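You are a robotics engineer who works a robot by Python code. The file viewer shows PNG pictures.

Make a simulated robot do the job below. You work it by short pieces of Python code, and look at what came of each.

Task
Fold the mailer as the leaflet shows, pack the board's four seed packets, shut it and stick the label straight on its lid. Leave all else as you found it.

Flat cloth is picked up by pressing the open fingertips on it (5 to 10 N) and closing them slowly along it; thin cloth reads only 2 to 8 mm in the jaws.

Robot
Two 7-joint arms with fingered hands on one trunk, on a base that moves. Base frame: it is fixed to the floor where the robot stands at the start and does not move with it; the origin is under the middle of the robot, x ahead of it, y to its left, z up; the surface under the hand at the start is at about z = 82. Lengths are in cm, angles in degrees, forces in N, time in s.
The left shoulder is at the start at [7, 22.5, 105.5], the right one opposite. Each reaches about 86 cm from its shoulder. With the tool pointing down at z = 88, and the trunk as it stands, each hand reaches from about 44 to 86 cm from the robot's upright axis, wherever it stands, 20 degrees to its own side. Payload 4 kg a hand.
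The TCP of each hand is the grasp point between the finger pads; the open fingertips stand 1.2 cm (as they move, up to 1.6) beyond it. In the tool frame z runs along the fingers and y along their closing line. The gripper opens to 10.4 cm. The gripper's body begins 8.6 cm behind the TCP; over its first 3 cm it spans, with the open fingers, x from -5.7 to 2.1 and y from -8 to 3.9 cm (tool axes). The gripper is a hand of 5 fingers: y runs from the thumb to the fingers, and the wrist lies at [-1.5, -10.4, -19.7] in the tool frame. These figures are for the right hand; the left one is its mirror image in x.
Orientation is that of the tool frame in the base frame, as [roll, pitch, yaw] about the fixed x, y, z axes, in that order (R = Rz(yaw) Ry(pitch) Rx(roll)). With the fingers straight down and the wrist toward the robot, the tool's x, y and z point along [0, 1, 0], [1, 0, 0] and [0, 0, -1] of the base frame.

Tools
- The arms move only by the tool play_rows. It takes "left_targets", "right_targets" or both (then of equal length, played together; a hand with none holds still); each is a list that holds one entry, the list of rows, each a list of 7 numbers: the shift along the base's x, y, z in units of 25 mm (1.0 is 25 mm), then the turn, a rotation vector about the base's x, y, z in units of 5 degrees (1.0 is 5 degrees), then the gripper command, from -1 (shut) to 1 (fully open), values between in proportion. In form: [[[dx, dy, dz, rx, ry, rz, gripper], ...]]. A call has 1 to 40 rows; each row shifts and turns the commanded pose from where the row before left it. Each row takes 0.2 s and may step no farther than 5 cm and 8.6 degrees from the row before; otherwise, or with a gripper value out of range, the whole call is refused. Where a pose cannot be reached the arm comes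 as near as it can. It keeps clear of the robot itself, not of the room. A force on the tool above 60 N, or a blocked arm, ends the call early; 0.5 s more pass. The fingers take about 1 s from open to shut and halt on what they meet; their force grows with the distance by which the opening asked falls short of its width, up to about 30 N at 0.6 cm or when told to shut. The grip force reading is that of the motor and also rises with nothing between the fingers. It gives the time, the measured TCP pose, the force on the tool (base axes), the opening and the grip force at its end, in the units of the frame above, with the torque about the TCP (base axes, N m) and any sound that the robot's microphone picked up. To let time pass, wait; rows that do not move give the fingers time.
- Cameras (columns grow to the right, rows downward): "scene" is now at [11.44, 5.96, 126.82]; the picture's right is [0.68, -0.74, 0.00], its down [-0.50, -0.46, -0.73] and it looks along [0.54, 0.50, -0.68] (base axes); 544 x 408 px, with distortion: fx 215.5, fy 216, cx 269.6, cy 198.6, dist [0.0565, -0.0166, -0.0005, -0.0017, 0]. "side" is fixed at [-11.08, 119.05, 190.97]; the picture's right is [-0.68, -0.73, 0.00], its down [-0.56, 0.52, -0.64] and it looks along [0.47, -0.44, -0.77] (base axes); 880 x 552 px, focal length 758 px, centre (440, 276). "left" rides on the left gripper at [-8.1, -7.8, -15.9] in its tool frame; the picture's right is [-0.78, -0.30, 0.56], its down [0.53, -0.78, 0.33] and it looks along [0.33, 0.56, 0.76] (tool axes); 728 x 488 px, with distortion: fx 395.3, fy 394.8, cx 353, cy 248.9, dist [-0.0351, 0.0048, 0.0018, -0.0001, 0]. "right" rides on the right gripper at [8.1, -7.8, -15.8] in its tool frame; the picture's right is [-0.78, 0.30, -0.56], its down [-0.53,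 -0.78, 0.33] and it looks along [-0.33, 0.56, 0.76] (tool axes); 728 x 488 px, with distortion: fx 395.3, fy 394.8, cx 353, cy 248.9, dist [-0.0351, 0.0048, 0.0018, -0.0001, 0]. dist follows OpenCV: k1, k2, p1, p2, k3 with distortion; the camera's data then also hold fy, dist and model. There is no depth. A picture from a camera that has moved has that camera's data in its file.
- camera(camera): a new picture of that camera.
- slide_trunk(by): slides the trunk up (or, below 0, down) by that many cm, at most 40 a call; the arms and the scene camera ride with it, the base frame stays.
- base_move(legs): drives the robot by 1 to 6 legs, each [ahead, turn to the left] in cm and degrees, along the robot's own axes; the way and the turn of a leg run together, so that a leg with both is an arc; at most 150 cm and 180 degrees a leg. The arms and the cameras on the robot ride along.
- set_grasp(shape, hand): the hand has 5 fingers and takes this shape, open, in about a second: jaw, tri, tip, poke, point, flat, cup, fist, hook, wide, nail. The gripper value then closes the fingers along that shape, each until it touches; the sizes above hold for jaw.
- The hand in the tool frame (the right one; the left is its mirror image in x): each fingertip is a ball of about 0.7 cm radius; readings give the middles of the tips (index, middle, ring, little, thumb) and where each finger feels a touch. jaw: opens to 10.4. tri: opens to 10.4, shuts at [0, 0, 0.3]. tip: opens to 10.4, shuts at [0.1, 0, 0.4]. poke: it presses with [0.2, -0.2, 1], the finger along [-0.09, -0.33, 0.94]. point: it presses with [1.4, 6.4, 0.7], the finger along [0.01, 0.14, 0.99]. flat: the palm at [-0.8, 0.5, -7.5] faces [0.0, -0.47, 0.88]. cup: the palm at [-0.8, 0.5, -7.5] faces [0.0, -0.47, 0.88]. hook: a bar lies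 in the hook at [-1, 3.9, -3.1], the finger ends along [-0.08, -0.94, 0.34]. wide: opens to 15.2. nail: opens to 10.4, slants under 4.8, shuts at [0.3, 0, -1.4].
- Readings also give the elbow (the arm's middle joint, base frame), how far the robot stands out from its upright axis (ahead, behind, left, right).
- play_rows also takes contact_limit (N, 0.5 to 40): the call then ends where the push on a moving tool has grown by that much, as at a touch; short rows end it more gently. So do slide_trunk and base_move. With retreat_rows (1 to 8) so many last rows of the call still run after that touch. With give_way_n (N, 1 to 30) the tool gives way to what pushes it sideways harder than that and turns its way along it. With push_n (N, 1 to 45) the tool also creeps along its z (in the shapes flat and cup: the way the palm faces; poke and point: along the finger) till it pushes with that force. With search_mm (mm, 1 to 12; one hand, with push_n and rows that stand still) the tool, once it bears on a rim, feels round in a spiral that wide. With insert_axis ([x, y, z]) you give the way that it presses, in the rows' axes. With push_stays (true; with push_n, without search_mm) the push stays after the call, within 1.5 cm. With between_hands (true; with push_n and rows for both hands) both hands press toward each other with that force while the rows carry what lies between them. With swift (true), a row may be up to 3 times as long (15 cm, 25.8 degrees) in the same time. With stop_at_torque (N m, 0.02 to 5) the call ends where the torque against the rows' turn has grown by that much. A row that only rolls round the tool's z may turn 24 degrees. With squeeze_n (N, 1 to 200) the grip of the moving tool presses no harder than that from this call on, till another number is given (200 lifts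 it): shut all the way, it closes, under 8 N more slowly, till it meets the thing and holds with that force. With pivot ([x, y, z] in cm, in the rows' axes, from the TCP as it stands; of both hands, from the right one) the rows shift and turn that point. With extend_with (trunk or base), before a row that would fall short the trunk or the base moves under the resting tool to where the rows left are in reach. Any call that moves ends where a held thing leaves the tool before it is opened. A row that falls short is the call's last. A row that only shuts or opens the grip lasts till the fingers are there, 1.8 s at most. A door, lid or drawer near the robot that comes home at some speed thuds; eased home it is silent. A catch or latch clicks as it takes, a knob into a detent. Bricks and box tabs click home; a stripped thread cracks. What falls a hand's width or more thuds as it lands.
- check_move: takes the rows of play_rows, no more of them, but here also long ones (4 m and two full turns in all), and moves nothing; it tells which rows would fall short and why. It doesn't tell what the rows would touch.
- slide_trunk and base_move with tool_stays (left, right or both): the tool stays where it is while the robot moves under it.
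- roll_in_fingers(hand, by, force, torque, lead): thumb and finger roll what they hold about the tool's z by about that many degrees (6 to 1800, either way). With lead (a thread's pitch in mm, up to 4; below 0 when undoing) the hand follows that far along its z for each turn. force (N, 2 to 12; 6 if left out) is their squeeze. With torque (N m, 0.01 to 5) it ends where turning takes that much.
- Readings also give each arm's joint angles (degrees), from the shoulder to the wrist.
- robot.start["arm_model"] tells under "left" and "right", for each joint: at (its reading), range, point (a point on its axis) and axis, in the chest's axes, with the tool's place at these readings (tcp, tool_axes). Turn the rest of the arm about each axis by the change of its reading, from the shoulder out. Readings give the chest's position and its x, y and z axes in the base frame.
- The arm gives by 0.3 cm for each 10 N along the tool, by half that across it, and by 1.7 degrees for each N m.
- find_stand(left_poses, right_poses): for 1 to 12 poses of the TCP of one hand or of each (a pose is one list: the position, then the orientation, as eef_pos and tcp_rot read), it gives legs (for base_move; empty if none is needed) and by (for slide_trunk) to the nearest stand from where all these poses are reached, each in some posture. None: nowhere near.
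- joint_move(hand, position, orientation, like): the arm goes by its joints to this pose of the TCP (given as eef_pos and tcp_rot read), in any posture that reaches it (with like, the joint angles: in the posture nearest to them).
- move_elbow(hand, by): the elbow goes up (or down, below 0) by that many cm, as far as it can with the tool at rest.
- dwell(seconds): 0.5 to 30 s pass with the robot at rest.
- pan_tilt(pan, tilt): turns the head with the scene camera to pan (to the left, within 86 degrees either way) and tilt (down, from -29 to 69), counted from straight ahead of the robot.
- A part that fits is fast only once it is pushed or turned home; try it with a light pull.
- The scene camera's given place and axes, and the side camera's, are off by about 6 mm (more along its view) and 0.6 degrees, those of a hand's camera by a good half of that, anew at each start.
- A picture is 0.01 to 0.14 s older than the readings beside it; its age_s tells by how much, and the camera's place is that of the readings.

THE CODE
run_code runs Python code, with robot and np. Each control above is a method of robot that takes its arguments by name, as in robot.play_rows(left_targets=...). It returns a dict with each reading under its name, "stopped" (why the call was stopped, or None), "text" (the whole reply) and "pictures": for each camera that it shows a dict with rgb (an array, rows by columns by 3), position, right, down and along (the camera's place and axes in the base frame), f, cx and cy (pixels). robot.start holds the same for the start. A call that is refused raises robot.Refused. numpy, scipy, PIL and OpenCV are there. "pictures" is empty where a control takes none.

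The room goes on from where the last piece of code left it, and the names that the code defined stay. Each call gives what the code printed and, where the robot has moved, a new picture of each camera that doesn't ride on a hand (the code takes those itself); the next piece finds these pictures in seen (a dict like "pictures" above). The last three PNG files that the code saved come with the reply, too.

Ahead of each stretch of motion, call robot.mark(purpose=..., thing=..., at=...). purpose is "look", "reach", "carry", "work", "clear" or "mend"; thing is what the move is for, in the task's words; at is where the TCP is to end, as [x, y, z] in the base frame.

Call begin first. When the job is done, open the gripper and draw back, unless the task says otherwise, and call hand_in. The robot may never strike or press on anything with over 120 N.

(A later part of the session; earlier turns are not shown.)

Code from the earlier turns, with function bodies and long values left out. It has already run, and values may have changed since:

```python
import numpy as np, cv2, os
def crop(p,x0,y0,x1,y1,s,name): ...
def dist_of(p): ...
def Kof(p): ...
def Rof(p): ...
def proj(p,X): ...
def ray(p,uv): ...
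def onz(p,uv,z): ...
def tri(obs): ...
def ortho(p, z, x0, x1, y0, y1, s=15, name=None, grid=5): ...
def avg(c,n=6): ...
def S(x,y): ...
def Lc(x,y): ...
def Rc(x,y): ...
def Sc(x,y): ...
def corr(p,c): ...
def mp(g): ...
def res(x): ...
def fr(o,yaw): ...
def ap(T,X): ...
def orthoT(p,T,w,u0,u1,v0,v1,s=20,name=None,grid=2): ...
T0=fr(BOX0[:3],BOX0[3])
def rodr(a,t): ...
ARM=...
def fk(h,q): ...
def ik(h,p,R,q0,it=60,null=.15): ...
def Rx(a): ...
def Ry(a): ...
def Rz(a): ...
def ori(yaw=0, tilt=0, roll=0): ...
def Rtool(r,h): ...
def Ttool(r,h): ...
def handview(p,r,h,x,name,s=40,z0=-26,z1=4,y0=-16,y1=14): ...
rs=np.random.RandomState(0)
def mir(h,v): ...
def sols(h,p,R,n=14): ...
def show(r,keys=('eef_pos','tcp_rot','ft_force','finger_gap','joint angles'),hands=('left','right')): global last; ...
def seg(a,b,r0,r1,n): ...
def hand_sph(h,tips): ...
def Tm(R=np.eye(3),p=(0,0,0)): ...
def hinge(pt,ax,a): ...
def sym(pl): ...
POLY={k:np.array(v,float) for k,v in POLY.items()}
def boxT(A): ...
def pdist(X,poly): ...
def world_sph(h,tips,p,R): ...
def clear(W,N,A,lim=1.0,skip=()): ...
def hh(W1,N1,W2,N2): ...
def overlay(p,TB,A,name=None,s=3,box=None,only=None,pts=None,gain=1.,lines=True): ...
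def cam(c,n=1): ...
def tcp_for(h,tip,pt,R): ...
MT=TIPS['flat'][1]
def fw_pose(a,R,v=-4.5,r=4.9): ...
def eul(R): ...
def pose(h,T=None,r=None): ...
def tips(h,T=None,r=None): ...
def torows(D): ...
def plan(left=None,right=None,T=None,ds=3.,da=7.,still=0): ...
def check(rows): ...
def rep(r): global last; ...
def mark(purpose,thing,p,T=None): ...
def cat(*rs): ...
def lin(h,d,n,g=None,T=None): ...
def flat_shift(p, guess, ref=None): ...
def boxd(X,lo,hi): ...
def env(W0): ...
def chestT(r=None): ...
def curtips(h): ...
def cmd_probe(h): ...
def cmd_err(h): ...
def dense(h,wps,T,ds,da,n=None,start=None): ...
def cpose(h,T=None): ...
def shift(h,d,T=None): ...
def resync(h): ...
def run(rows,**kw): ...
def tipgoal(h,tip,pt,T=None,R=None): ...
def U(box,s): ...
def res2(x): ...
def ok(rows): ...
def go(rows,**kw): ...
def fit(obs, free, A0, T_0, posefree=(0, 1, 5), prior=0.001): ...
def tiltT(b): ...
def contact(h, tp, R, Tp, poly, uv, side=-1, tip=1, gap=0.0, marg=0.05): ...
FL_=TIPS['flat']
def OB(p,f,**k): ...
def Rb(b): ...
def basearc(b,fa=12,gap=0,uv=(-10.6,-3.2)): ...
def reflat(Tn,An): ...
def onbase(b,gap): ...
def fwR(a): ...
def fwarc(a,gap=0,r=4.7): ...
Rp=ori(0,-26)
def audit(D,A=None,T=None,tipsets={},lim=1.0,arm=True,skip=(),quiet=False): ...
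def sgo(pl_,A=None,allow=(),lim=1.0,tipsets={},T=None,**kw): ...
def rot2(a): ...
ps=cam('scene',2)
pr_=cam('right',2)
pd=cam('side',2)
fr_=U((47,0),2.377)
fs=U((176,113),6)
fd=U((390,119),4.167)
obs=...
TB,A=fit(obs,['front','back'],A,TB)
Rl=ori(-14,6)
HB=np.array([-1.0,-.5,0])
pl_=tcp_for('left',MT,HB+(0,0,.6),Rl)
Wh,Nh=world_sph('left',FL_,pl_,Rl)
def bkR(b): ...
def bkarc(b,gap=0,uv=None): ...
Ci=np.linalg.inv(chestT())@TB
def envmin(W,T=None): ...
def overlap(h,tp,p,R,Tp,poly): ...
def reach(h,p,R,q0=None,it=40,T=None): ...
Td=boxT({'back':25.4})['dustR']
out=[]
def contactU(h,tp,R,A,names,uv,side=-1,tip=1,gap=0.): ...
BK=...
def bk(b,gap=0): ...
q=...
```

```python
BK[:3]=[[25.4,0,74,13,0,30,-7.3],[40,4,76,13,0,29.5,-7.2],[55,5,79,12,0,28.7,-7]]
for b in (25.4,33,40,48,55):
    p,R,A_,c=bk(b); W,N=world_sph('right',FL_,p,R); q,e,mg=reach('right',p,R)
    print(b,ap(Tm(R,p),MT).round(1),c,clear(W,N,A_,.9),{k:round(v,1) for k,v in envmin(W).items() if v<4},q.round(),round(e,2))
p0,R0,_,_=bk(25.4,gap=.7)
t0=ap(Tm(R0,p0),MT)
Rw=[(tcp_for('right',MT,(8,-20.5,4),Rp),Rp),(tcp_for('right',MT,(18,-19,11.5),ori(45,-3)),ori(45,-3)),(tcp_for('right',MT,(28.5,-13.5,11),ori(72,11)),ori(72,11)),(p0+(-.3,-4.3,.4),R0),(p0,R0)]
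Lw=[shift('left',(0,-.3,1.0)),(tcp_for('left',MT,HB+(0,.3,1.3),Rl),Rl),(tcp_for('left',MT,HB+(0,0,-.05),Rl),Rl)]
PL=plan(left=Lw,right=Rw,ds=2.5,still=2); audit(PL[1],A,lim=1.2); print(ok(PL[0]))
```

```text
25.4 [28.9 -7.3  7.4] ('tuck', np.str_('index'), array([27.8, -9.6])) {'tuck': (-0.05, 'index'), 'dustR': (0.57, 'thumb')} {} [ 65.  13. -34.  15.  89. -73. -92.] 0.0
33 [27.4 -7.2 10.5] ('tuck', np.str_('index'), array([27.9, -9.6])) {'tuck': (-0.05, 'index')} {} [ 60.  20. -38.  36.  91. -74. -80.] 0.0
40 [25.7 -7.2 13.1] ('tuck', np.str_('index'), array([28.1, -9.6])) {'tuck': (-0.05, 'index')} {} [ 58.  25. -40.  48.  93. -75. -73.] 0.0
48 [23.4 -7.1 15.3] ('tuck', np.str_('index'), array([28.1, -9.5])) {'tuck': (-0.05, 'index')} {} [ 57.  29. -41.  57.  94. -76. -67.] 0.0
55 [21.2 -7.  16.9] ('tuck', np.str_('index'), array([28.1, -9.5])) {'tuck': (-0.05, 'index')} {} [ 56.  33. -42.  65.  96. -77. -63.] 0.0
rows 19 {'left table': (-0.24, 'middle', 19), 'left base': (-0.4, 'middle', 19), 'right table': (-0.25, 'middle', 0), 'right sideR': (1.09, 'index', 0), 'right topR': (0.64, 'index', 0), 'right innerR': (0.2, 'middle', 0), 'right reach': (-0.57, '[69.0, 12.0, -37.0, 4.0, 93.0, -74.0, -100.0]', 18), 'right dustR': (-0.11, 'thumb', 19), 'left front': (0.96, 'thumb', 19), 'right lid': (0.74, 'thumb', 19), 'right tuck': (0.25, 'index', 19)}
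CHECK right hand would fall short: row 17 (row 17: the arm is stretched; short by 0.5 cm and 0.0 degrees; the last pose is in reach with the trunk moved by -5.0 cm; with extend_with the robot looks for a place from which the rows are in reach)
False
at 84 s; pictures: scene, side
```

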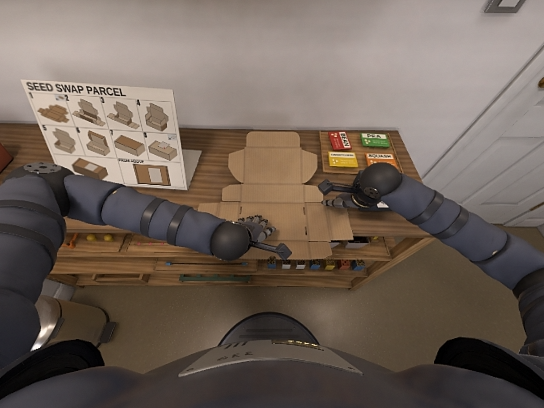

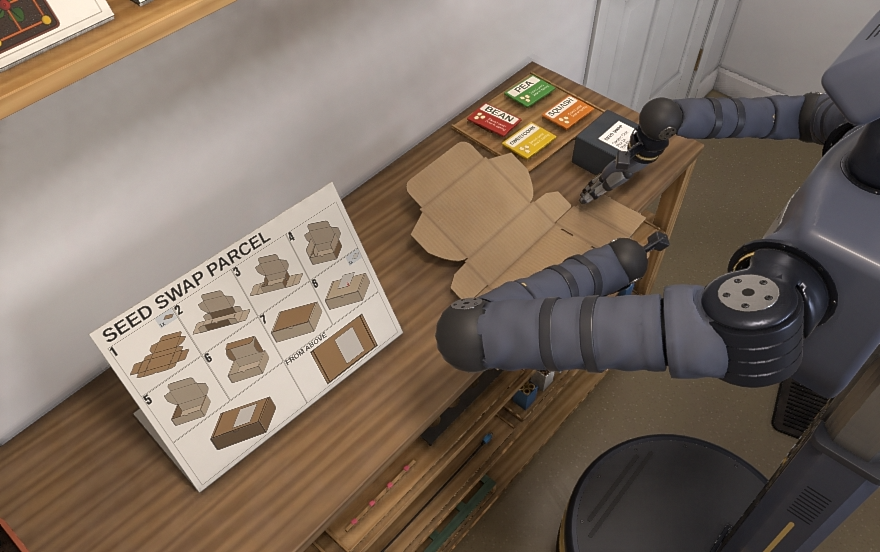

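```python
out=[]; A_={'back':25.4,'front':11}; Tt=boxT(A_)['tuck']
for i in range(500):
    yw,tl,ro=rs.uniform(50,70),rs.uniform(5,20),rs.uniform(-25,25); uv=(rs.uniform(28,31),rs.uniform(-7.8,-6.5))
    R=ori(yw,tl,ro)
    p,c=contactU('right',FL_,R,A_,['tuck'],uv,gap=.5)
    ov=overlap('right',FL_,p,R,Tt,POLY['tuck'])
    if max(ov[:3])<1.7: continue
    W,N=world_sph('right',FL_,p,R); cl=clear(W,N,A_,3,skip=('tuck',)); sc=min([v[0] for v in cl.values()]+[3])
    out.append((sc,round(yw),round(tl),round(ro),np.round(uv,1),ov.round(1),c,p,R))
out.sort(key=lambda o:-o[0])
for o in out[:8]: print(round(o[0],1),*o[1:7],reach('right',o[7],o[8])[0].round())
print(ori(0,0,20)@np.array([1.,0,0]))
```

```text
1.1 65 8 21 [30.  -7.4] [ 1.6  1.8 -0.3 -3.7 -1.1] ('tuck', np.str_('index'), array([28.4, -9.9])) [ 64.  14. -37.  20.  89. -78. -67.]
1.0 69 12 19 [29.7 -7.3] [ 1.6  2.  -0.  -3.4 -1.4] ('tuck', np.str_('index'), array([ 28.1, -10. ])) [ 63.  15. -38.  20.  92. -79. -72.]
0.9 66 14 22 [29.6 -7.5] [ 1.5  1.8 -0.1 -3.4 -1.4] ('tuck', np.str_('index'), array([27.9, -9.5])) [ 61.  15. -35.  20.  93. -78. -70.]
0.9 69 16 22 [29.7 -7.4] [ 1.5  1.9 -0.  -3.3 -1.6] ('tuck', np.str_('index'), array([27.9, -9.6])) [ 61.  15. -36.  20.  96. -79. -73.]
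0.8 68 11 20 [29.5 -7.2] [ 1.6  2.1  0.1 -3.2 -1.3] ('tuck', np.str_('index'), array([27.8, -9.9])) [ 63.  15. -37.  20.  92. -79. -71.]
0.8 63 17 20 [30.7 -7.4] [ 1.7  1.1 -0.7 -3.8 -0.9] ('tuck', np.str_('index'), array([28.6, -9.8])) [ 62.  12. -28.  13.  90. -75. -75.]
0.6 65 12 19 [30.8 -6.6] [ 2.4  1.1 -0.6 -3.3 -0.4] ('tuck', np.str_('thumb'), array([26.8, -9.7])) [ 61.  14. -38.  20.  93. -73. -71.]
0.6 58 5 23 [30.3 -7.4] [ 1.9  1.5 -0.4 -3.7 -0.4] ('tuck', np.str_('thumb'), array([26.8, -9.7])) [ 68.   9. -38.   5.  89. -74. -70.]
[0.         0.93969262 0.34202014]
at 84 s; pictures: none, as the robot has not moved
```

```python
BK=np.array([[25.4,0,64,9,20,29.6,-7.3],[40,4,70,10,20,29.2,-7.2],[55,5,77,11,18,28.7,-7],[70,5,84,10,14,27,-7.4],[85,5,90,8,8,24,-9.5],[100,4,92,6,0,21,-10.5],[115,3,90,4,-8,19.5,-10],[130,3,84,2,-10,18.5,-9],[145,3,78,0,-6,18,-8],[156,0,74,0,0,17.5,-7.5]])
q=None
for b in (25.4,33,40,48,55,62,70,78,85,92,100,115,130,145,156):
    p,R,A_,c=bk(b); W,N=world_sph('right',FL_,p,R); q,e,mg=reach('right',p,R,q)
    print(b,ap(Tm(R,p),MT).round(1),c,clear(W,N,A_,.7),hh(W,N,Wh,Nh)[0],q.round(),round(e,2))
p0,R0,_,_=bk(25.4,gap=.5)
Rw=[(tcp_for('right',MT,(8,-20.5,4),Rp),Rp),(tcp_for('right',MT,(18,-19,11.5),ori(40,-4,10)),ori(40,-4,10)),(tcp_for('right',MT,(28,-13,11),ori(62,8,19)),ori(62,8,19)),(p0+(-.5,-3.9,.6),R0),(p0,R0)]
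PL=plan(left=Lw,right=Rw,ds=2.5,still=2); 
mark('reach','mailer',p0)
r=sgo(PL,A)
print(tips('left',TB).round(2)[:3],tips('right',TB).round(2)[:2])
pr_=cam('right',2); pd=cam('side',2)
print(overlay(pr_,TB,A,'a.png'),overlay(pd,TB,A,'c.png'))
```

```text
25.4 [29.  -7.3  6.3] ('tuck', np.str_('index'), array([27.9, -9.7])) {'tuck': (-0.06, 'index')} 26.2 [ 66.  12. -33.  13.  86. -78. -71.] 0.86
33 [27.6 -7.2  9.6] ('tuck', np.str_('index'), array([28.3, -9.8])) {'tuck': (-0.07, 'index')} 26.5 [ 66.  13. -29.  18.  82. -84. -69.] 0.0
40 [25.8 -7.2 12.5] ('tuck', np.str_('index'), array([28.7, -9.9])) {'tuck': (-0.07, 'index')} 26.7 [ 62.  18. -30.  33.  85. -88. -61.] 0.0
48 [23.6 -7.1 15. ] ('tuck', np.str_('index'), array([28.7, -9.4])) {'tuck': (-0.05, 'index')} 26.4 [ 61.  22. -34.  43.  90. -89. -58.] 0.0
55 [21.3 -7.  16.9] ('tuck', np.str_('index'), array([28.8, -9.5])) {'tuck': (-0.05, 'index')} 25.7 [ 60.  26. -38.  51.  95. -90. -56.] 0.0
62 [18.5 -7.2 17.9] ('tuck', np.str_('index'), array([28.4, -9.8])) {'tuck': (-0.06, 'index')} 24.6 [ 59.  31. -41.  59.  99. -90. -55.] 0.0
70 [15.5 -7.4 18.6] ('tuck', np.str_('index'), array([27.5, -9.5])) {'lid': (0.47, 'index'), 'tuck': (-0.05, 'index')} 23.2 [ 58.  35. -44.  67. 103. -89. -55.] 0.0
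78 [12.4 -8.5 18.1] ('lid', np.str_('index'), array([25.5, -9.7])) {'lid': (-0.05, 'index'), 'tuck': (0.19, 'index'), 'dustR': (-0.04, 'index')} 21.5 [ 56.  40. -46.  74. 105. -88. -57.] 0.0
85 [10.1 -9.5 17.2] ('dustR', np.str_('index'), array([ 24.2, -10.8])) {'lid': (0.49, 'index'), 'dustR': (-0.05, 'index')} 20.1 [ 55.  44. -47.  79. 106. -86. -60.] 0.0
92 [  8.1 -10.   16.1] ('dustR', np.str_('index'), array([ 23. , -11.3])) {'dustR': (-0.05, 'index')} 18.6 [ 51.  48. -47.  86. 105. -82. -62.] 0.0
100 [  6.3 -10.5  14.6] ('dustR', np.str_('index'), array([ 21.5, -11.9])) {'dustR': (-0.05, 'index')} 16.6 [ 47.  51. -46.  92. 103. -78. -64.] 0.0
115 [  5.  -10.   13.6] ('dustR', np.str_('thumb'), array([ 23.6, -15. ])) {'dustR': (-0.05, 'thumb')} 14.7 [ 42.  56. -45. 102.  97. -69. -62.] 0.0
130 [ 1.7 -9.  11.4] ('dustR', np.str_('thumb'), array([ 23.8, -13.3])) {'dustR': (-0.05, 'thumb')} 10.7 [ 34.  63. -46. 116.  87. -58. -49.] 0.0
145 [-1.6 -8.   8. ] ('dustR', np.str_('thumb'), array([ 24.5, -11.6])) {'lid': (-0.02, 'index'), 'dustR': (-0.05, 'thumb')} 6.1 [ 29.  65. -49. 123.  77. -54. -35.] 0.0
156 [-2.6 -7.5  5.8] ('lid', np.str_('index'), array([19.7, -8.2])) {'lid': (-0.05, 'index')} 4.0 [ 27.  64. -50. 122.  77. -53. -30.] 0.0
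rows 17 {'left table': (-0.24, 'middle', 17), 'left base': (-0.4, 'middle', 17), 'right table': (-0.25, 'middle', 0), 'right topR': (0.64, 'index', 0), 'right innerR': (0.2, 'middle', 0), 'right reach': (-4.96, '[71.0, 11.0, -39.0, 3.0, 93.0, -80.0, -79.0]', 16), 'left front': (0.96, 'thumb', 17), 'right lid': (0.81, 'thumb', 17), 'right tuck': (0.21, 'index', 17), 'right dustR': (0.73, 'thumb', 17)}
CHECK right hand would fall short: row 15, 16 (row 15: the arm is stretched; short by 1.0 cm and 0.0 degrees; the last pose is in reach with the trunk moved by -5.0 cm; with extend_with the robot looks for a place from which the rows are in reach)
Traceback (most recent call last):
  File "code49", line 11, in <module>
    r=sgo(PL,A)
  File "code42", line 28, in sgo
    return go(rows,**kw)
  File "code26", line 8, in go
    if not ok(rows): raise RuntimeError('not moved')
                     ^^^^^^^^^^^^^^^^^^^^^^^^^^^^^^^
RuntimeError: not moved
at 84 s; pictures: scene, side
```

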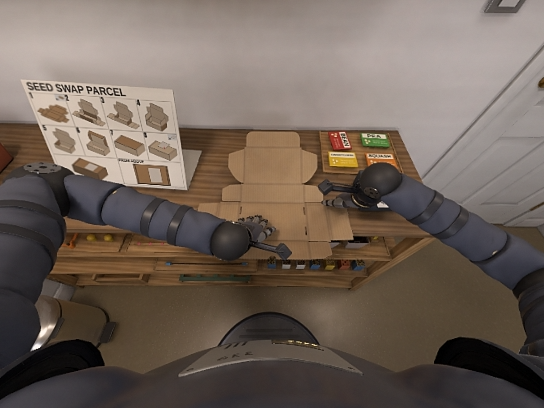

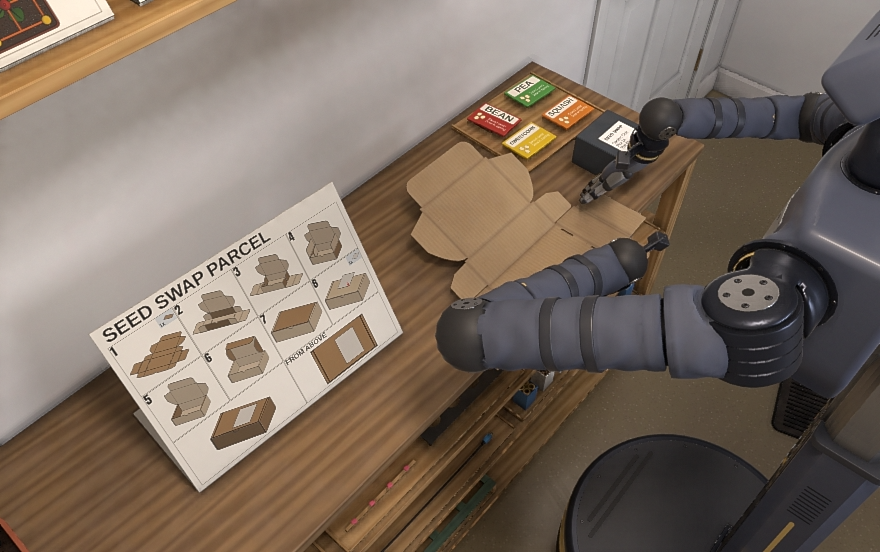

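```python
mark('reach','mailer',p0)
r=robot.slide_trunk(by=-6,tool_stays='both'); rep(r); print(r['chest position'],cmd_err('left'),cmd_err('right'))
resync('left'); resync('right')
Lw[0]=shift('left',(0,-.3,1.0))
PL=plan(left=Lw,right=Rw,ds=2.5,still=2); 
r=sgo(PL,A)
print(tips('left',TB).round(2)[:3],tips('right',TB).round(2)[:2])
pr_=cam('right',2); pd=cam('side',2)
print(overlay(pr_,TB,A,'a.png'),overlay(pd,TB,A,'c.png'))
```

```text
t 85.9 stopped: None
  left tcp [-10.21   5.46   0.95] F [-0.3 -0.6  2. ] gap 9.6 gripF 0.1 q [76, 30, -105, 133, 41, -85, 96]
  right tcp [ -3.25 -19.68   3.35] F [0.4 0.1 1.7] gap 0.0 gripF 0.1 q [39, 49, -46, 122, 54, -100, 56]
  >> left_touch: [-, [1.09, 10.86, -1.51], -, -, -] | right_touch: [-, [-1.04, 10.73, -1.38], -, -, -]
[-2.57, 36.55, 116.87] [-0.08  0.09  0.06] [-0.06 -0.05 -0.08]
rows 17 {'left table': (-0.35, 'middle', 17), 'left base': (-0.51, 'middle', 17), 'right table': (-0.26, 'middle', 0), 'right topR': (0.6, 'index', 0), 'right innerR': (-0.05, 'middle', 0), 'left front': (0.96, 'thumb', 17), 'right lid': (0.81, 'thumb', 17), 'right tuck': (0.21, 'index', 17), 'right dustR': (0.73, 'thumb', 17)}
t 90.9 stopped: None
  left tcp [-11.31   0.99  -2.76] F [0.6 0.8 5.6] gap 0.0 gripF 0.0 q [67, 19, -116, 132, 9, -96, 107]
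  right tcp [ 22.83 -15.47   3.04] F [0.5 0.  0.6] gap 0.0 gripF 0.0 q [68, 15, -36, 22, 88, -82, -62]
  >> left_mean force: [-1.0, 1.14, 4.61] | left_touch: [-, [1.05, 10.63, -1.59], -, -, -] | right_mean force: [-0.06, 0.25, -0.12] | left joints allow a turn about the tool's z of: [100.0, -60.0] | right joints allow a turn about the tool's z of: [140.0, 0.0]
[[-2.69 -2.45  0.84]
 [-0.99 -0.51  0.65]
 [-1.33  1.96  0.91]] [[26.95 -7.57  6.68]
 [29.15 -7.45  5.43]]
((0, 0, 492, 488), 2.254) ((390, 123, 666, 386), 4.183)
at 91 s; pictures: scene, side, a.png, c.png
```

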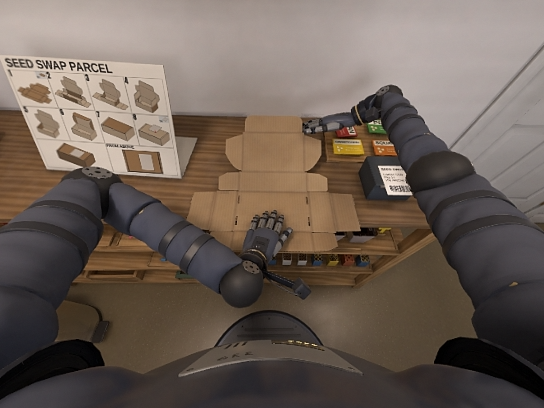

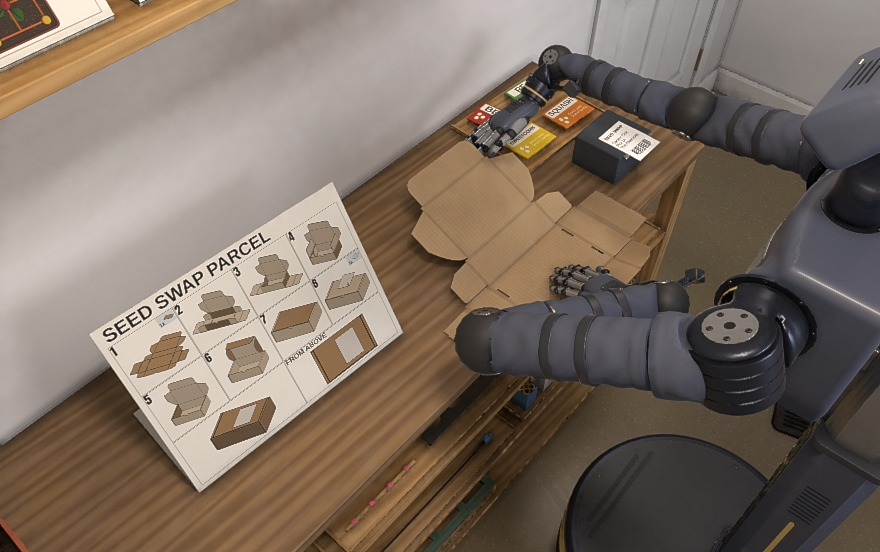

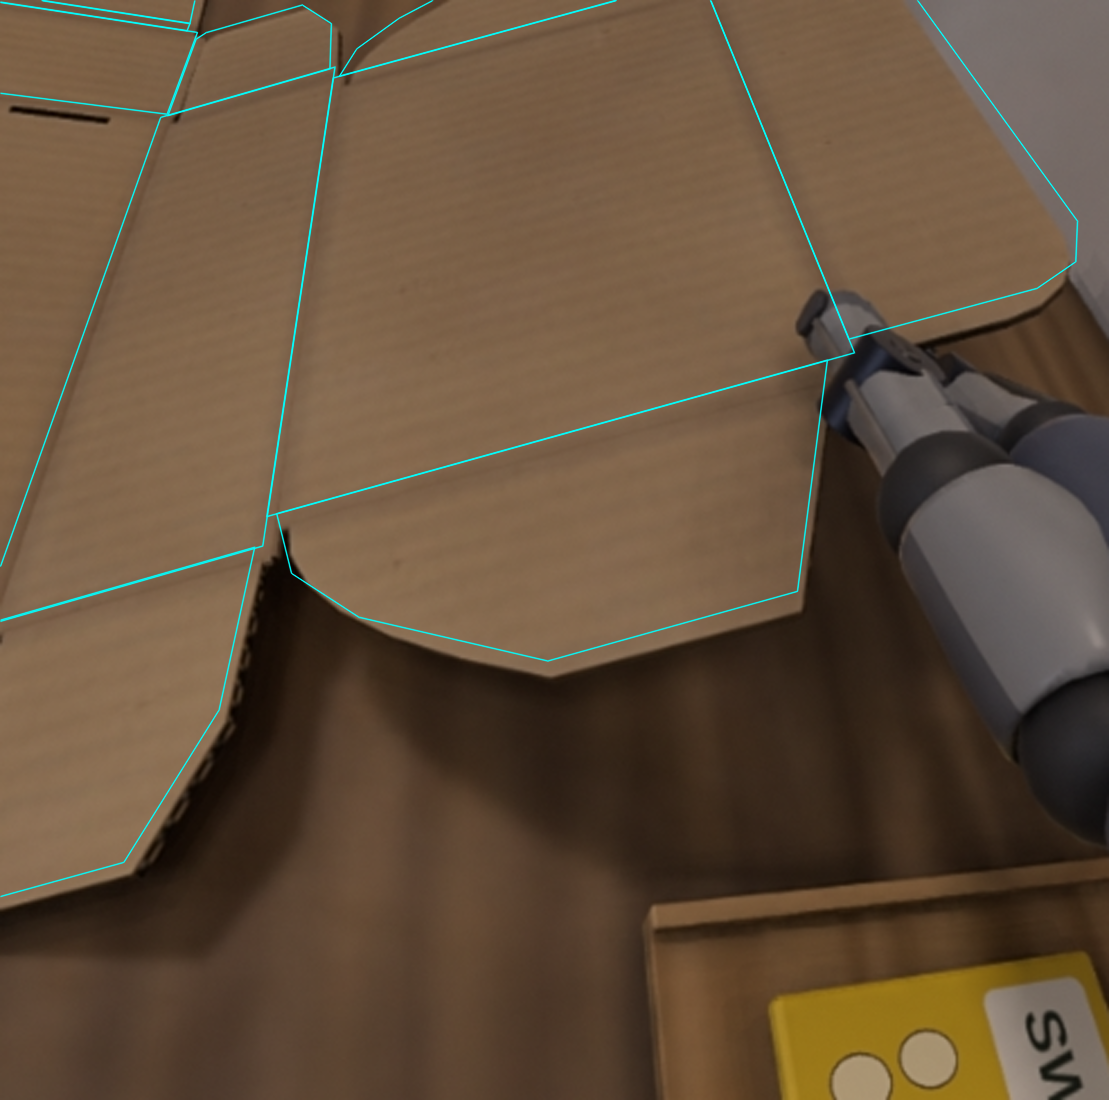

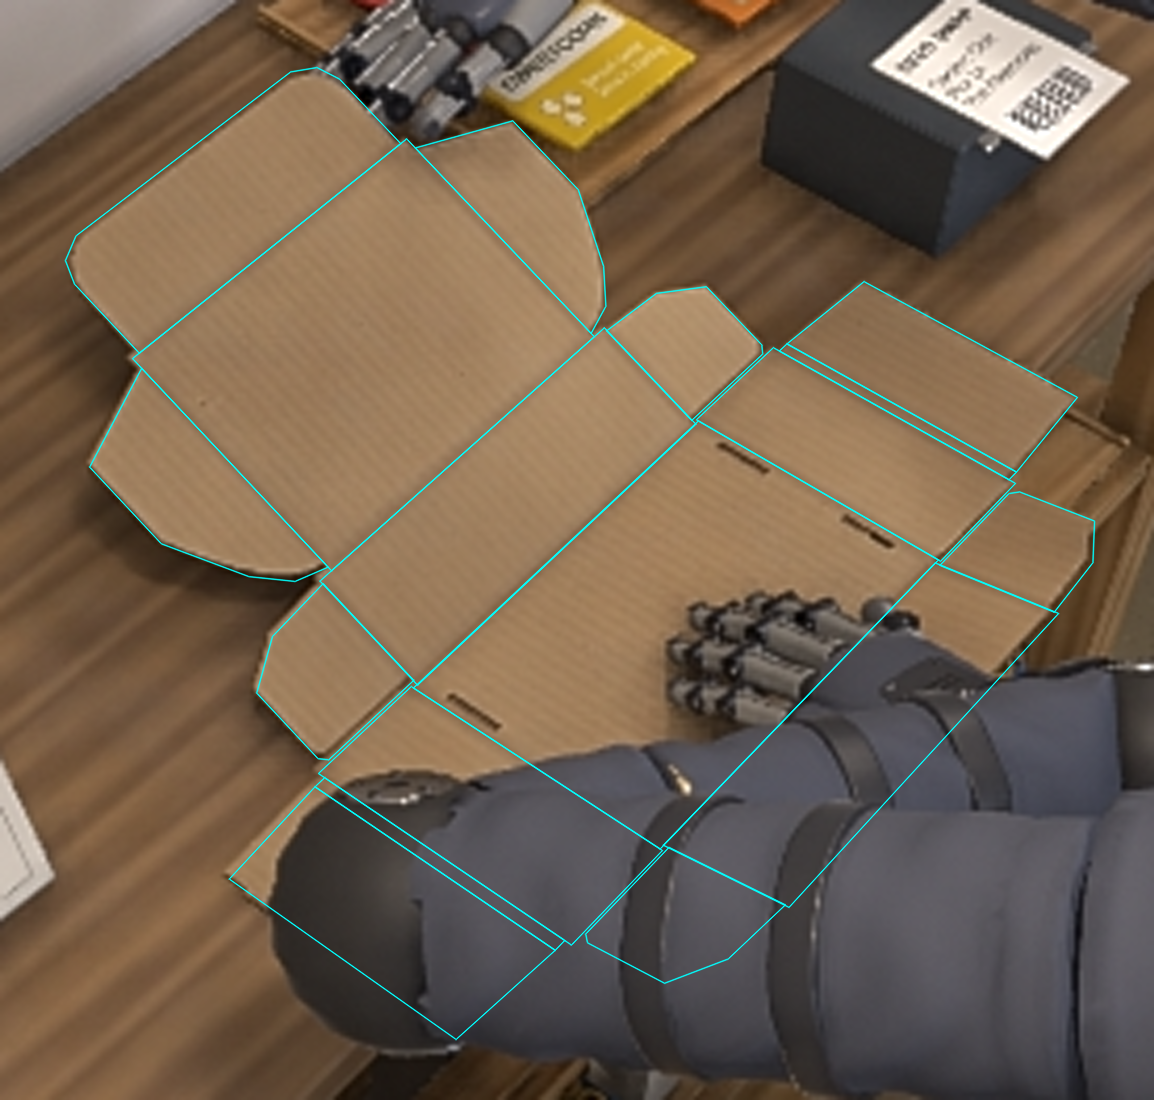

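```python
mark('work','mailer',bk(95)[0])
r=run(cat(lin('left',(0,0,-.75),2),lin('left',(0,0,0),2)))
print(tips('left',TB).round(2)[:3])
if last['left_ft_force'][2]>9:
    Rw=[bk(b)[:2] for b in(25.4,33,40,48,55,62,70,78,85,95)]
    r=sgo(plan(right=Rw,ds=1.8,da=4,still=3),None)
    A2={'back':95,'lid':4,'front':11}
    pr_=cam('right',2); pd=cam('side',2); ps=cam('scene',2)
    print(overlay(pr_,TB,A2,'a.png'),overlay(pd,TB,A2,'c.png'),overlay(ps,TB,A2,'b.png'))
```

```text
t 92.2 stopped: None
  left tcp [-11.16   0.94  -3.23] F [-1.   2.8 12.9] gap 0.0 gripF 0.1 q [66, 19, -118, 131, 6, -96, 109]
  right tcp [ 22.78 -15.4    3.15] F [-0.1 -0.5 -0.5] gap 0.0 gripF 0.1 q [68, 15, -36, 21, 88, -82, -63]
  >> left_mean force: [-2.3, 2.1, 11.73] | left_touch: [[-1.05, 9.64, -1.88], [1.07, 10.77, -1.8], [3.35, 9.73, -1.9], -, -] | right_mean force: [0.02, -0.17, 0.36] | left joints allow a turn about the tool's z of: [100.0, -30.0]
[[-2.56 -2.46  0.65]
 [-0.87 -0.5   0.52]
 [-1.23  1.82  0.76]]
rows 14 {}
t 96.3 stopped: None
  left tcp [-11.1    0.88  -3.06] F [-0.6  2.1 13.7] gap 0.0 gripF 0.0 q [66, 19, -118, 131, 6, -96, 109]
  right tcp [  6.54 -20.46  12.67] F [ 1.6 -1.  -0.6] gap 9.6 gripF 0.1 q [47, 42, -28, 90, 97, -96, -55]
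  >> left_mean force: [0.69, 1.42, 13.43] | left_touch: [-, [1.1, 10.52, -1.52], -, -, -] | right_mean force: [0.82, 0.39, 0.81] | right_touch: [[1.7, 9.48, -2.14], -, -, -, -] | right joints allow a turn about the tool's z of: [210.0, -120.0]
((20, 0, 516, 440), 2.5) ((429, 125, 666, 386), 4.215) ((169, 119, 376, 268), 6)
at 96 s; pictures: scene, side, a.png, c.png, b.png
```

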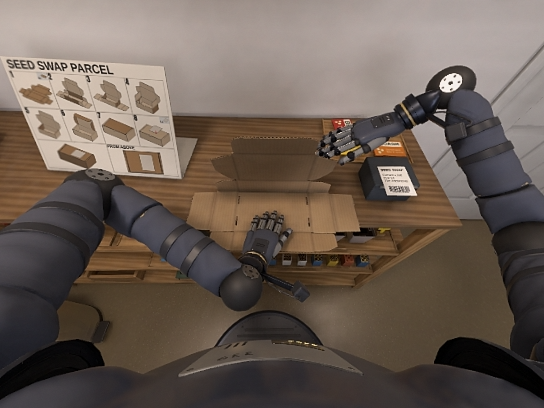

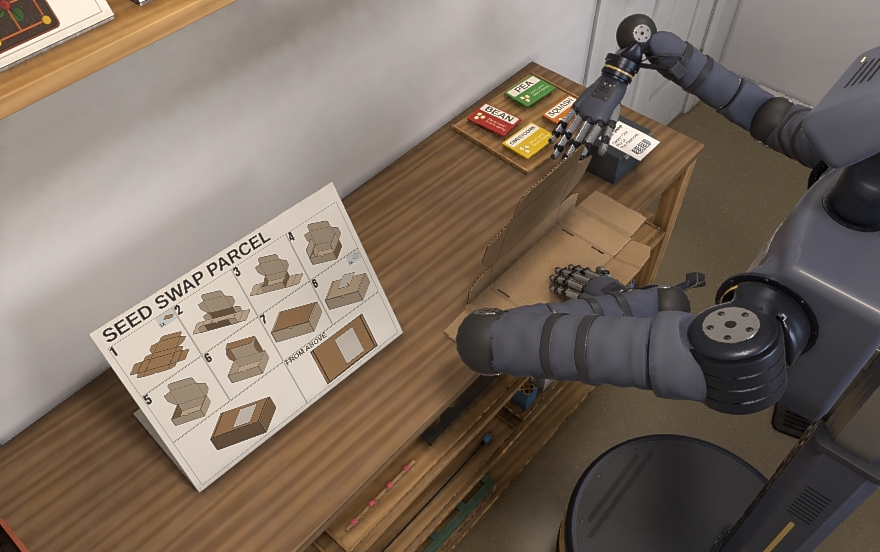

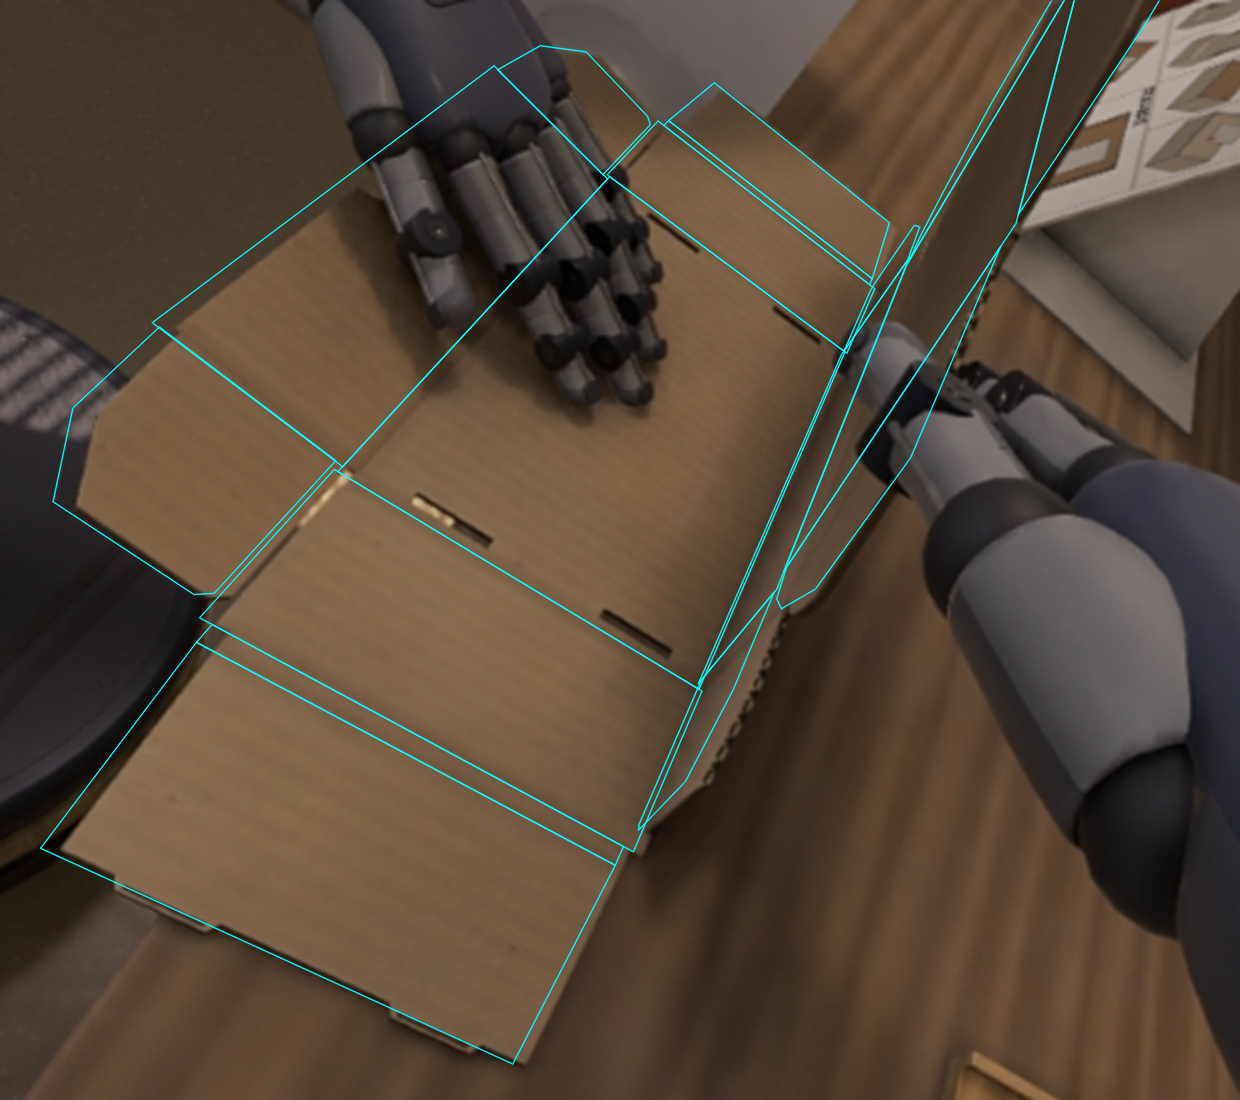

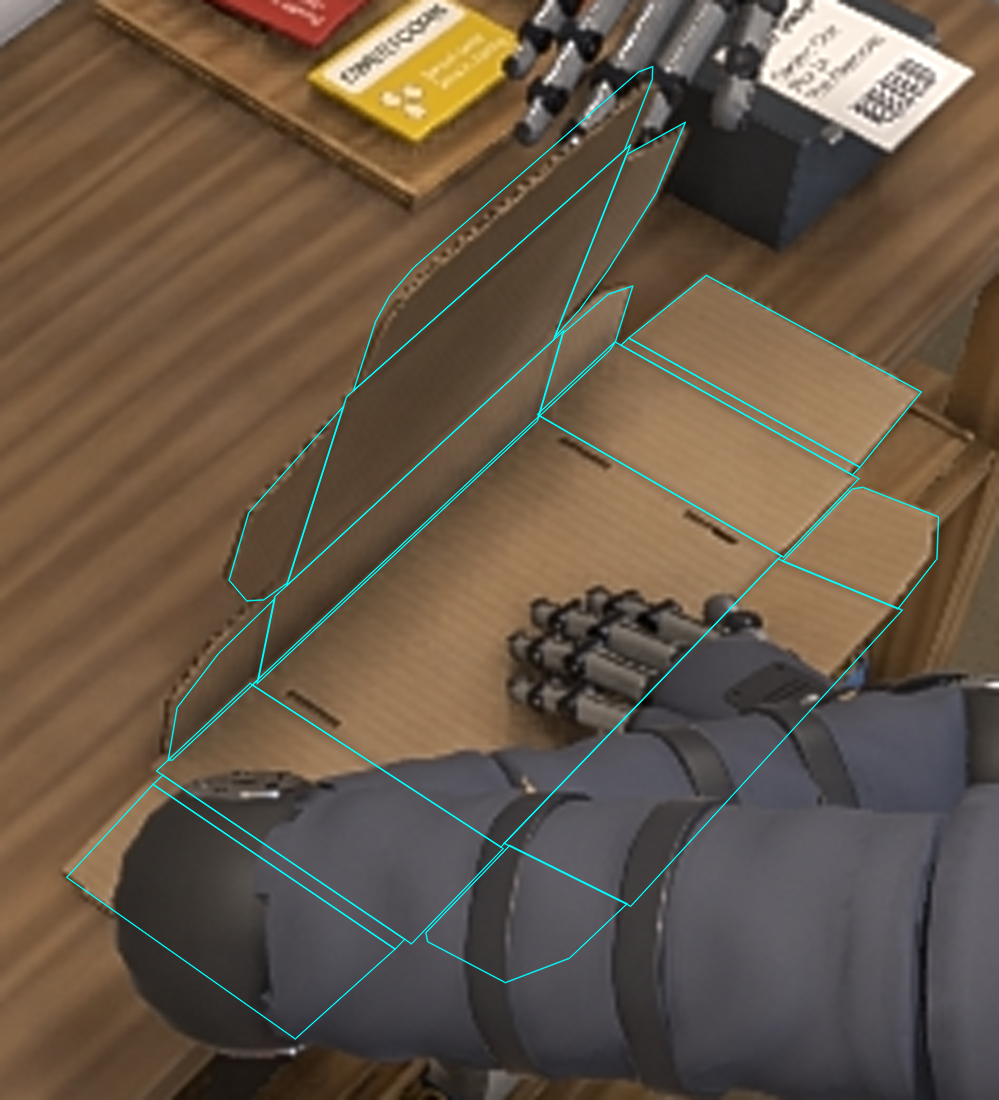

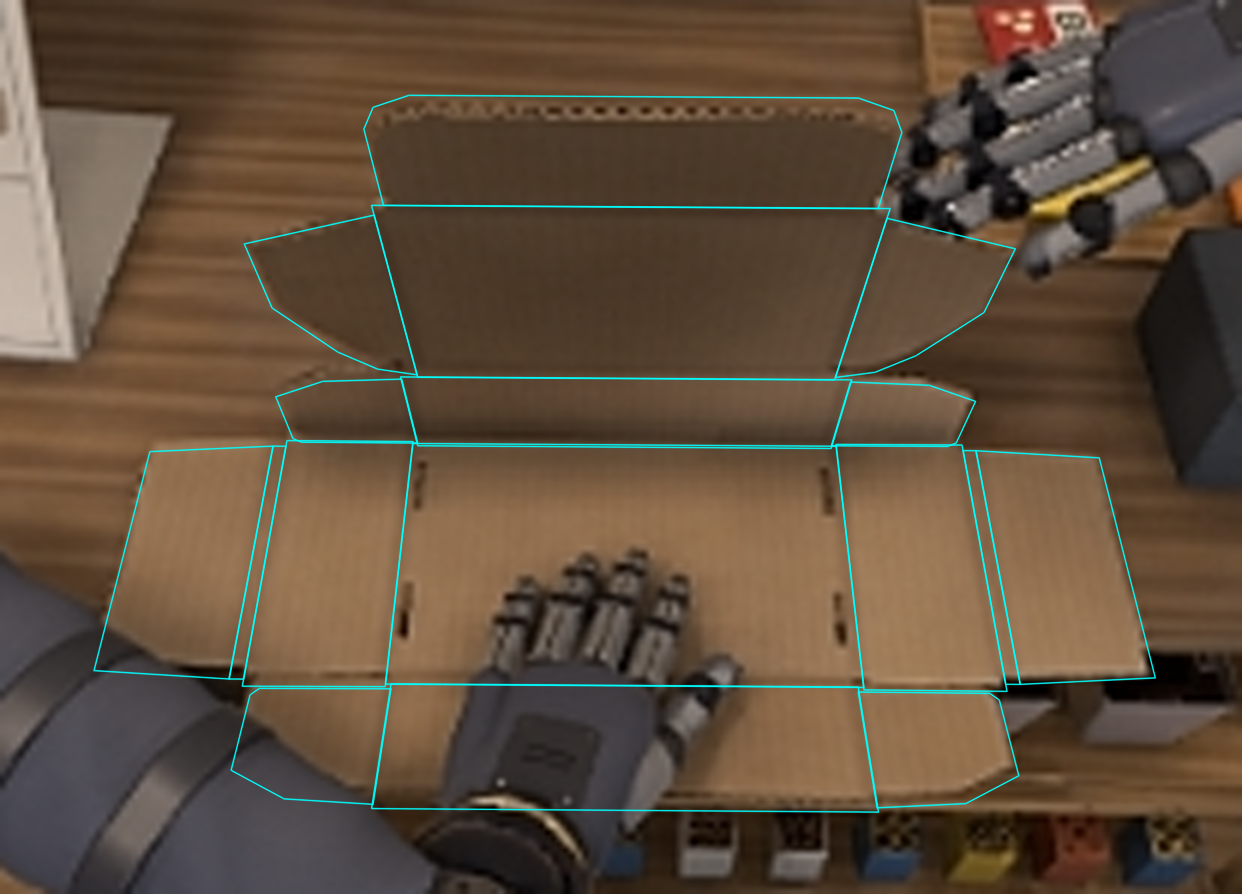

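```python
TB=TB@Tm(p=(.2,0,0))
Rw=[bk(b)[:2] for b in(100,108,115,122,130,138,145,151,156)]
mark('work','mailer',Rw[-1][0])
r=sgo(plan(right=Rw,ds=1.5,da=4,still=4),None)
A2={'back':155,'lid':-2,'front':11}
pr_=cam('right',2); pd=cam('side',2); ps=cam('scene',2)
print(overlay(pr_,TB,A2,'a.png'),overlay(pd,TB,A2,'c.png'),overlay(ps,TB,A2,'b.png'))
```

```text
rows 12 {}
t 100.0 stopped: None
  left tcp [-11.29   0.87  -3.05] F [-0.   1.6 12.5] gap 0.0 gripF 0.1 q [66, 19, -118, 132, 6, -96, 109]
  right tcp [ -6.52 -17.2    4.13] F [1.2 0.2 4. ] gap 0.0 gripF 0.0 q [17, 56, -26, 127, 78, -71, -27]
  >> left_mean force: [-0.1, 1.77, 13.6] | left_touch: [-, [0.93, 10.62, -1.63], -, -, -] | right_mean force: [2.21, -1.93, 4.76] | right_touch: [[1.44, 9.58, -1.99], -, -, -, -] | right joints allow a turn about the tool's z of: [90.0, -190.0]
((208, 0, 487, 488), 2.254) ((428, 174, 675, 385), 5.213) ((169, 176, 376, 267), 6)
at 100 s; pictures: scene, side, a.png, c.png, b.png
```

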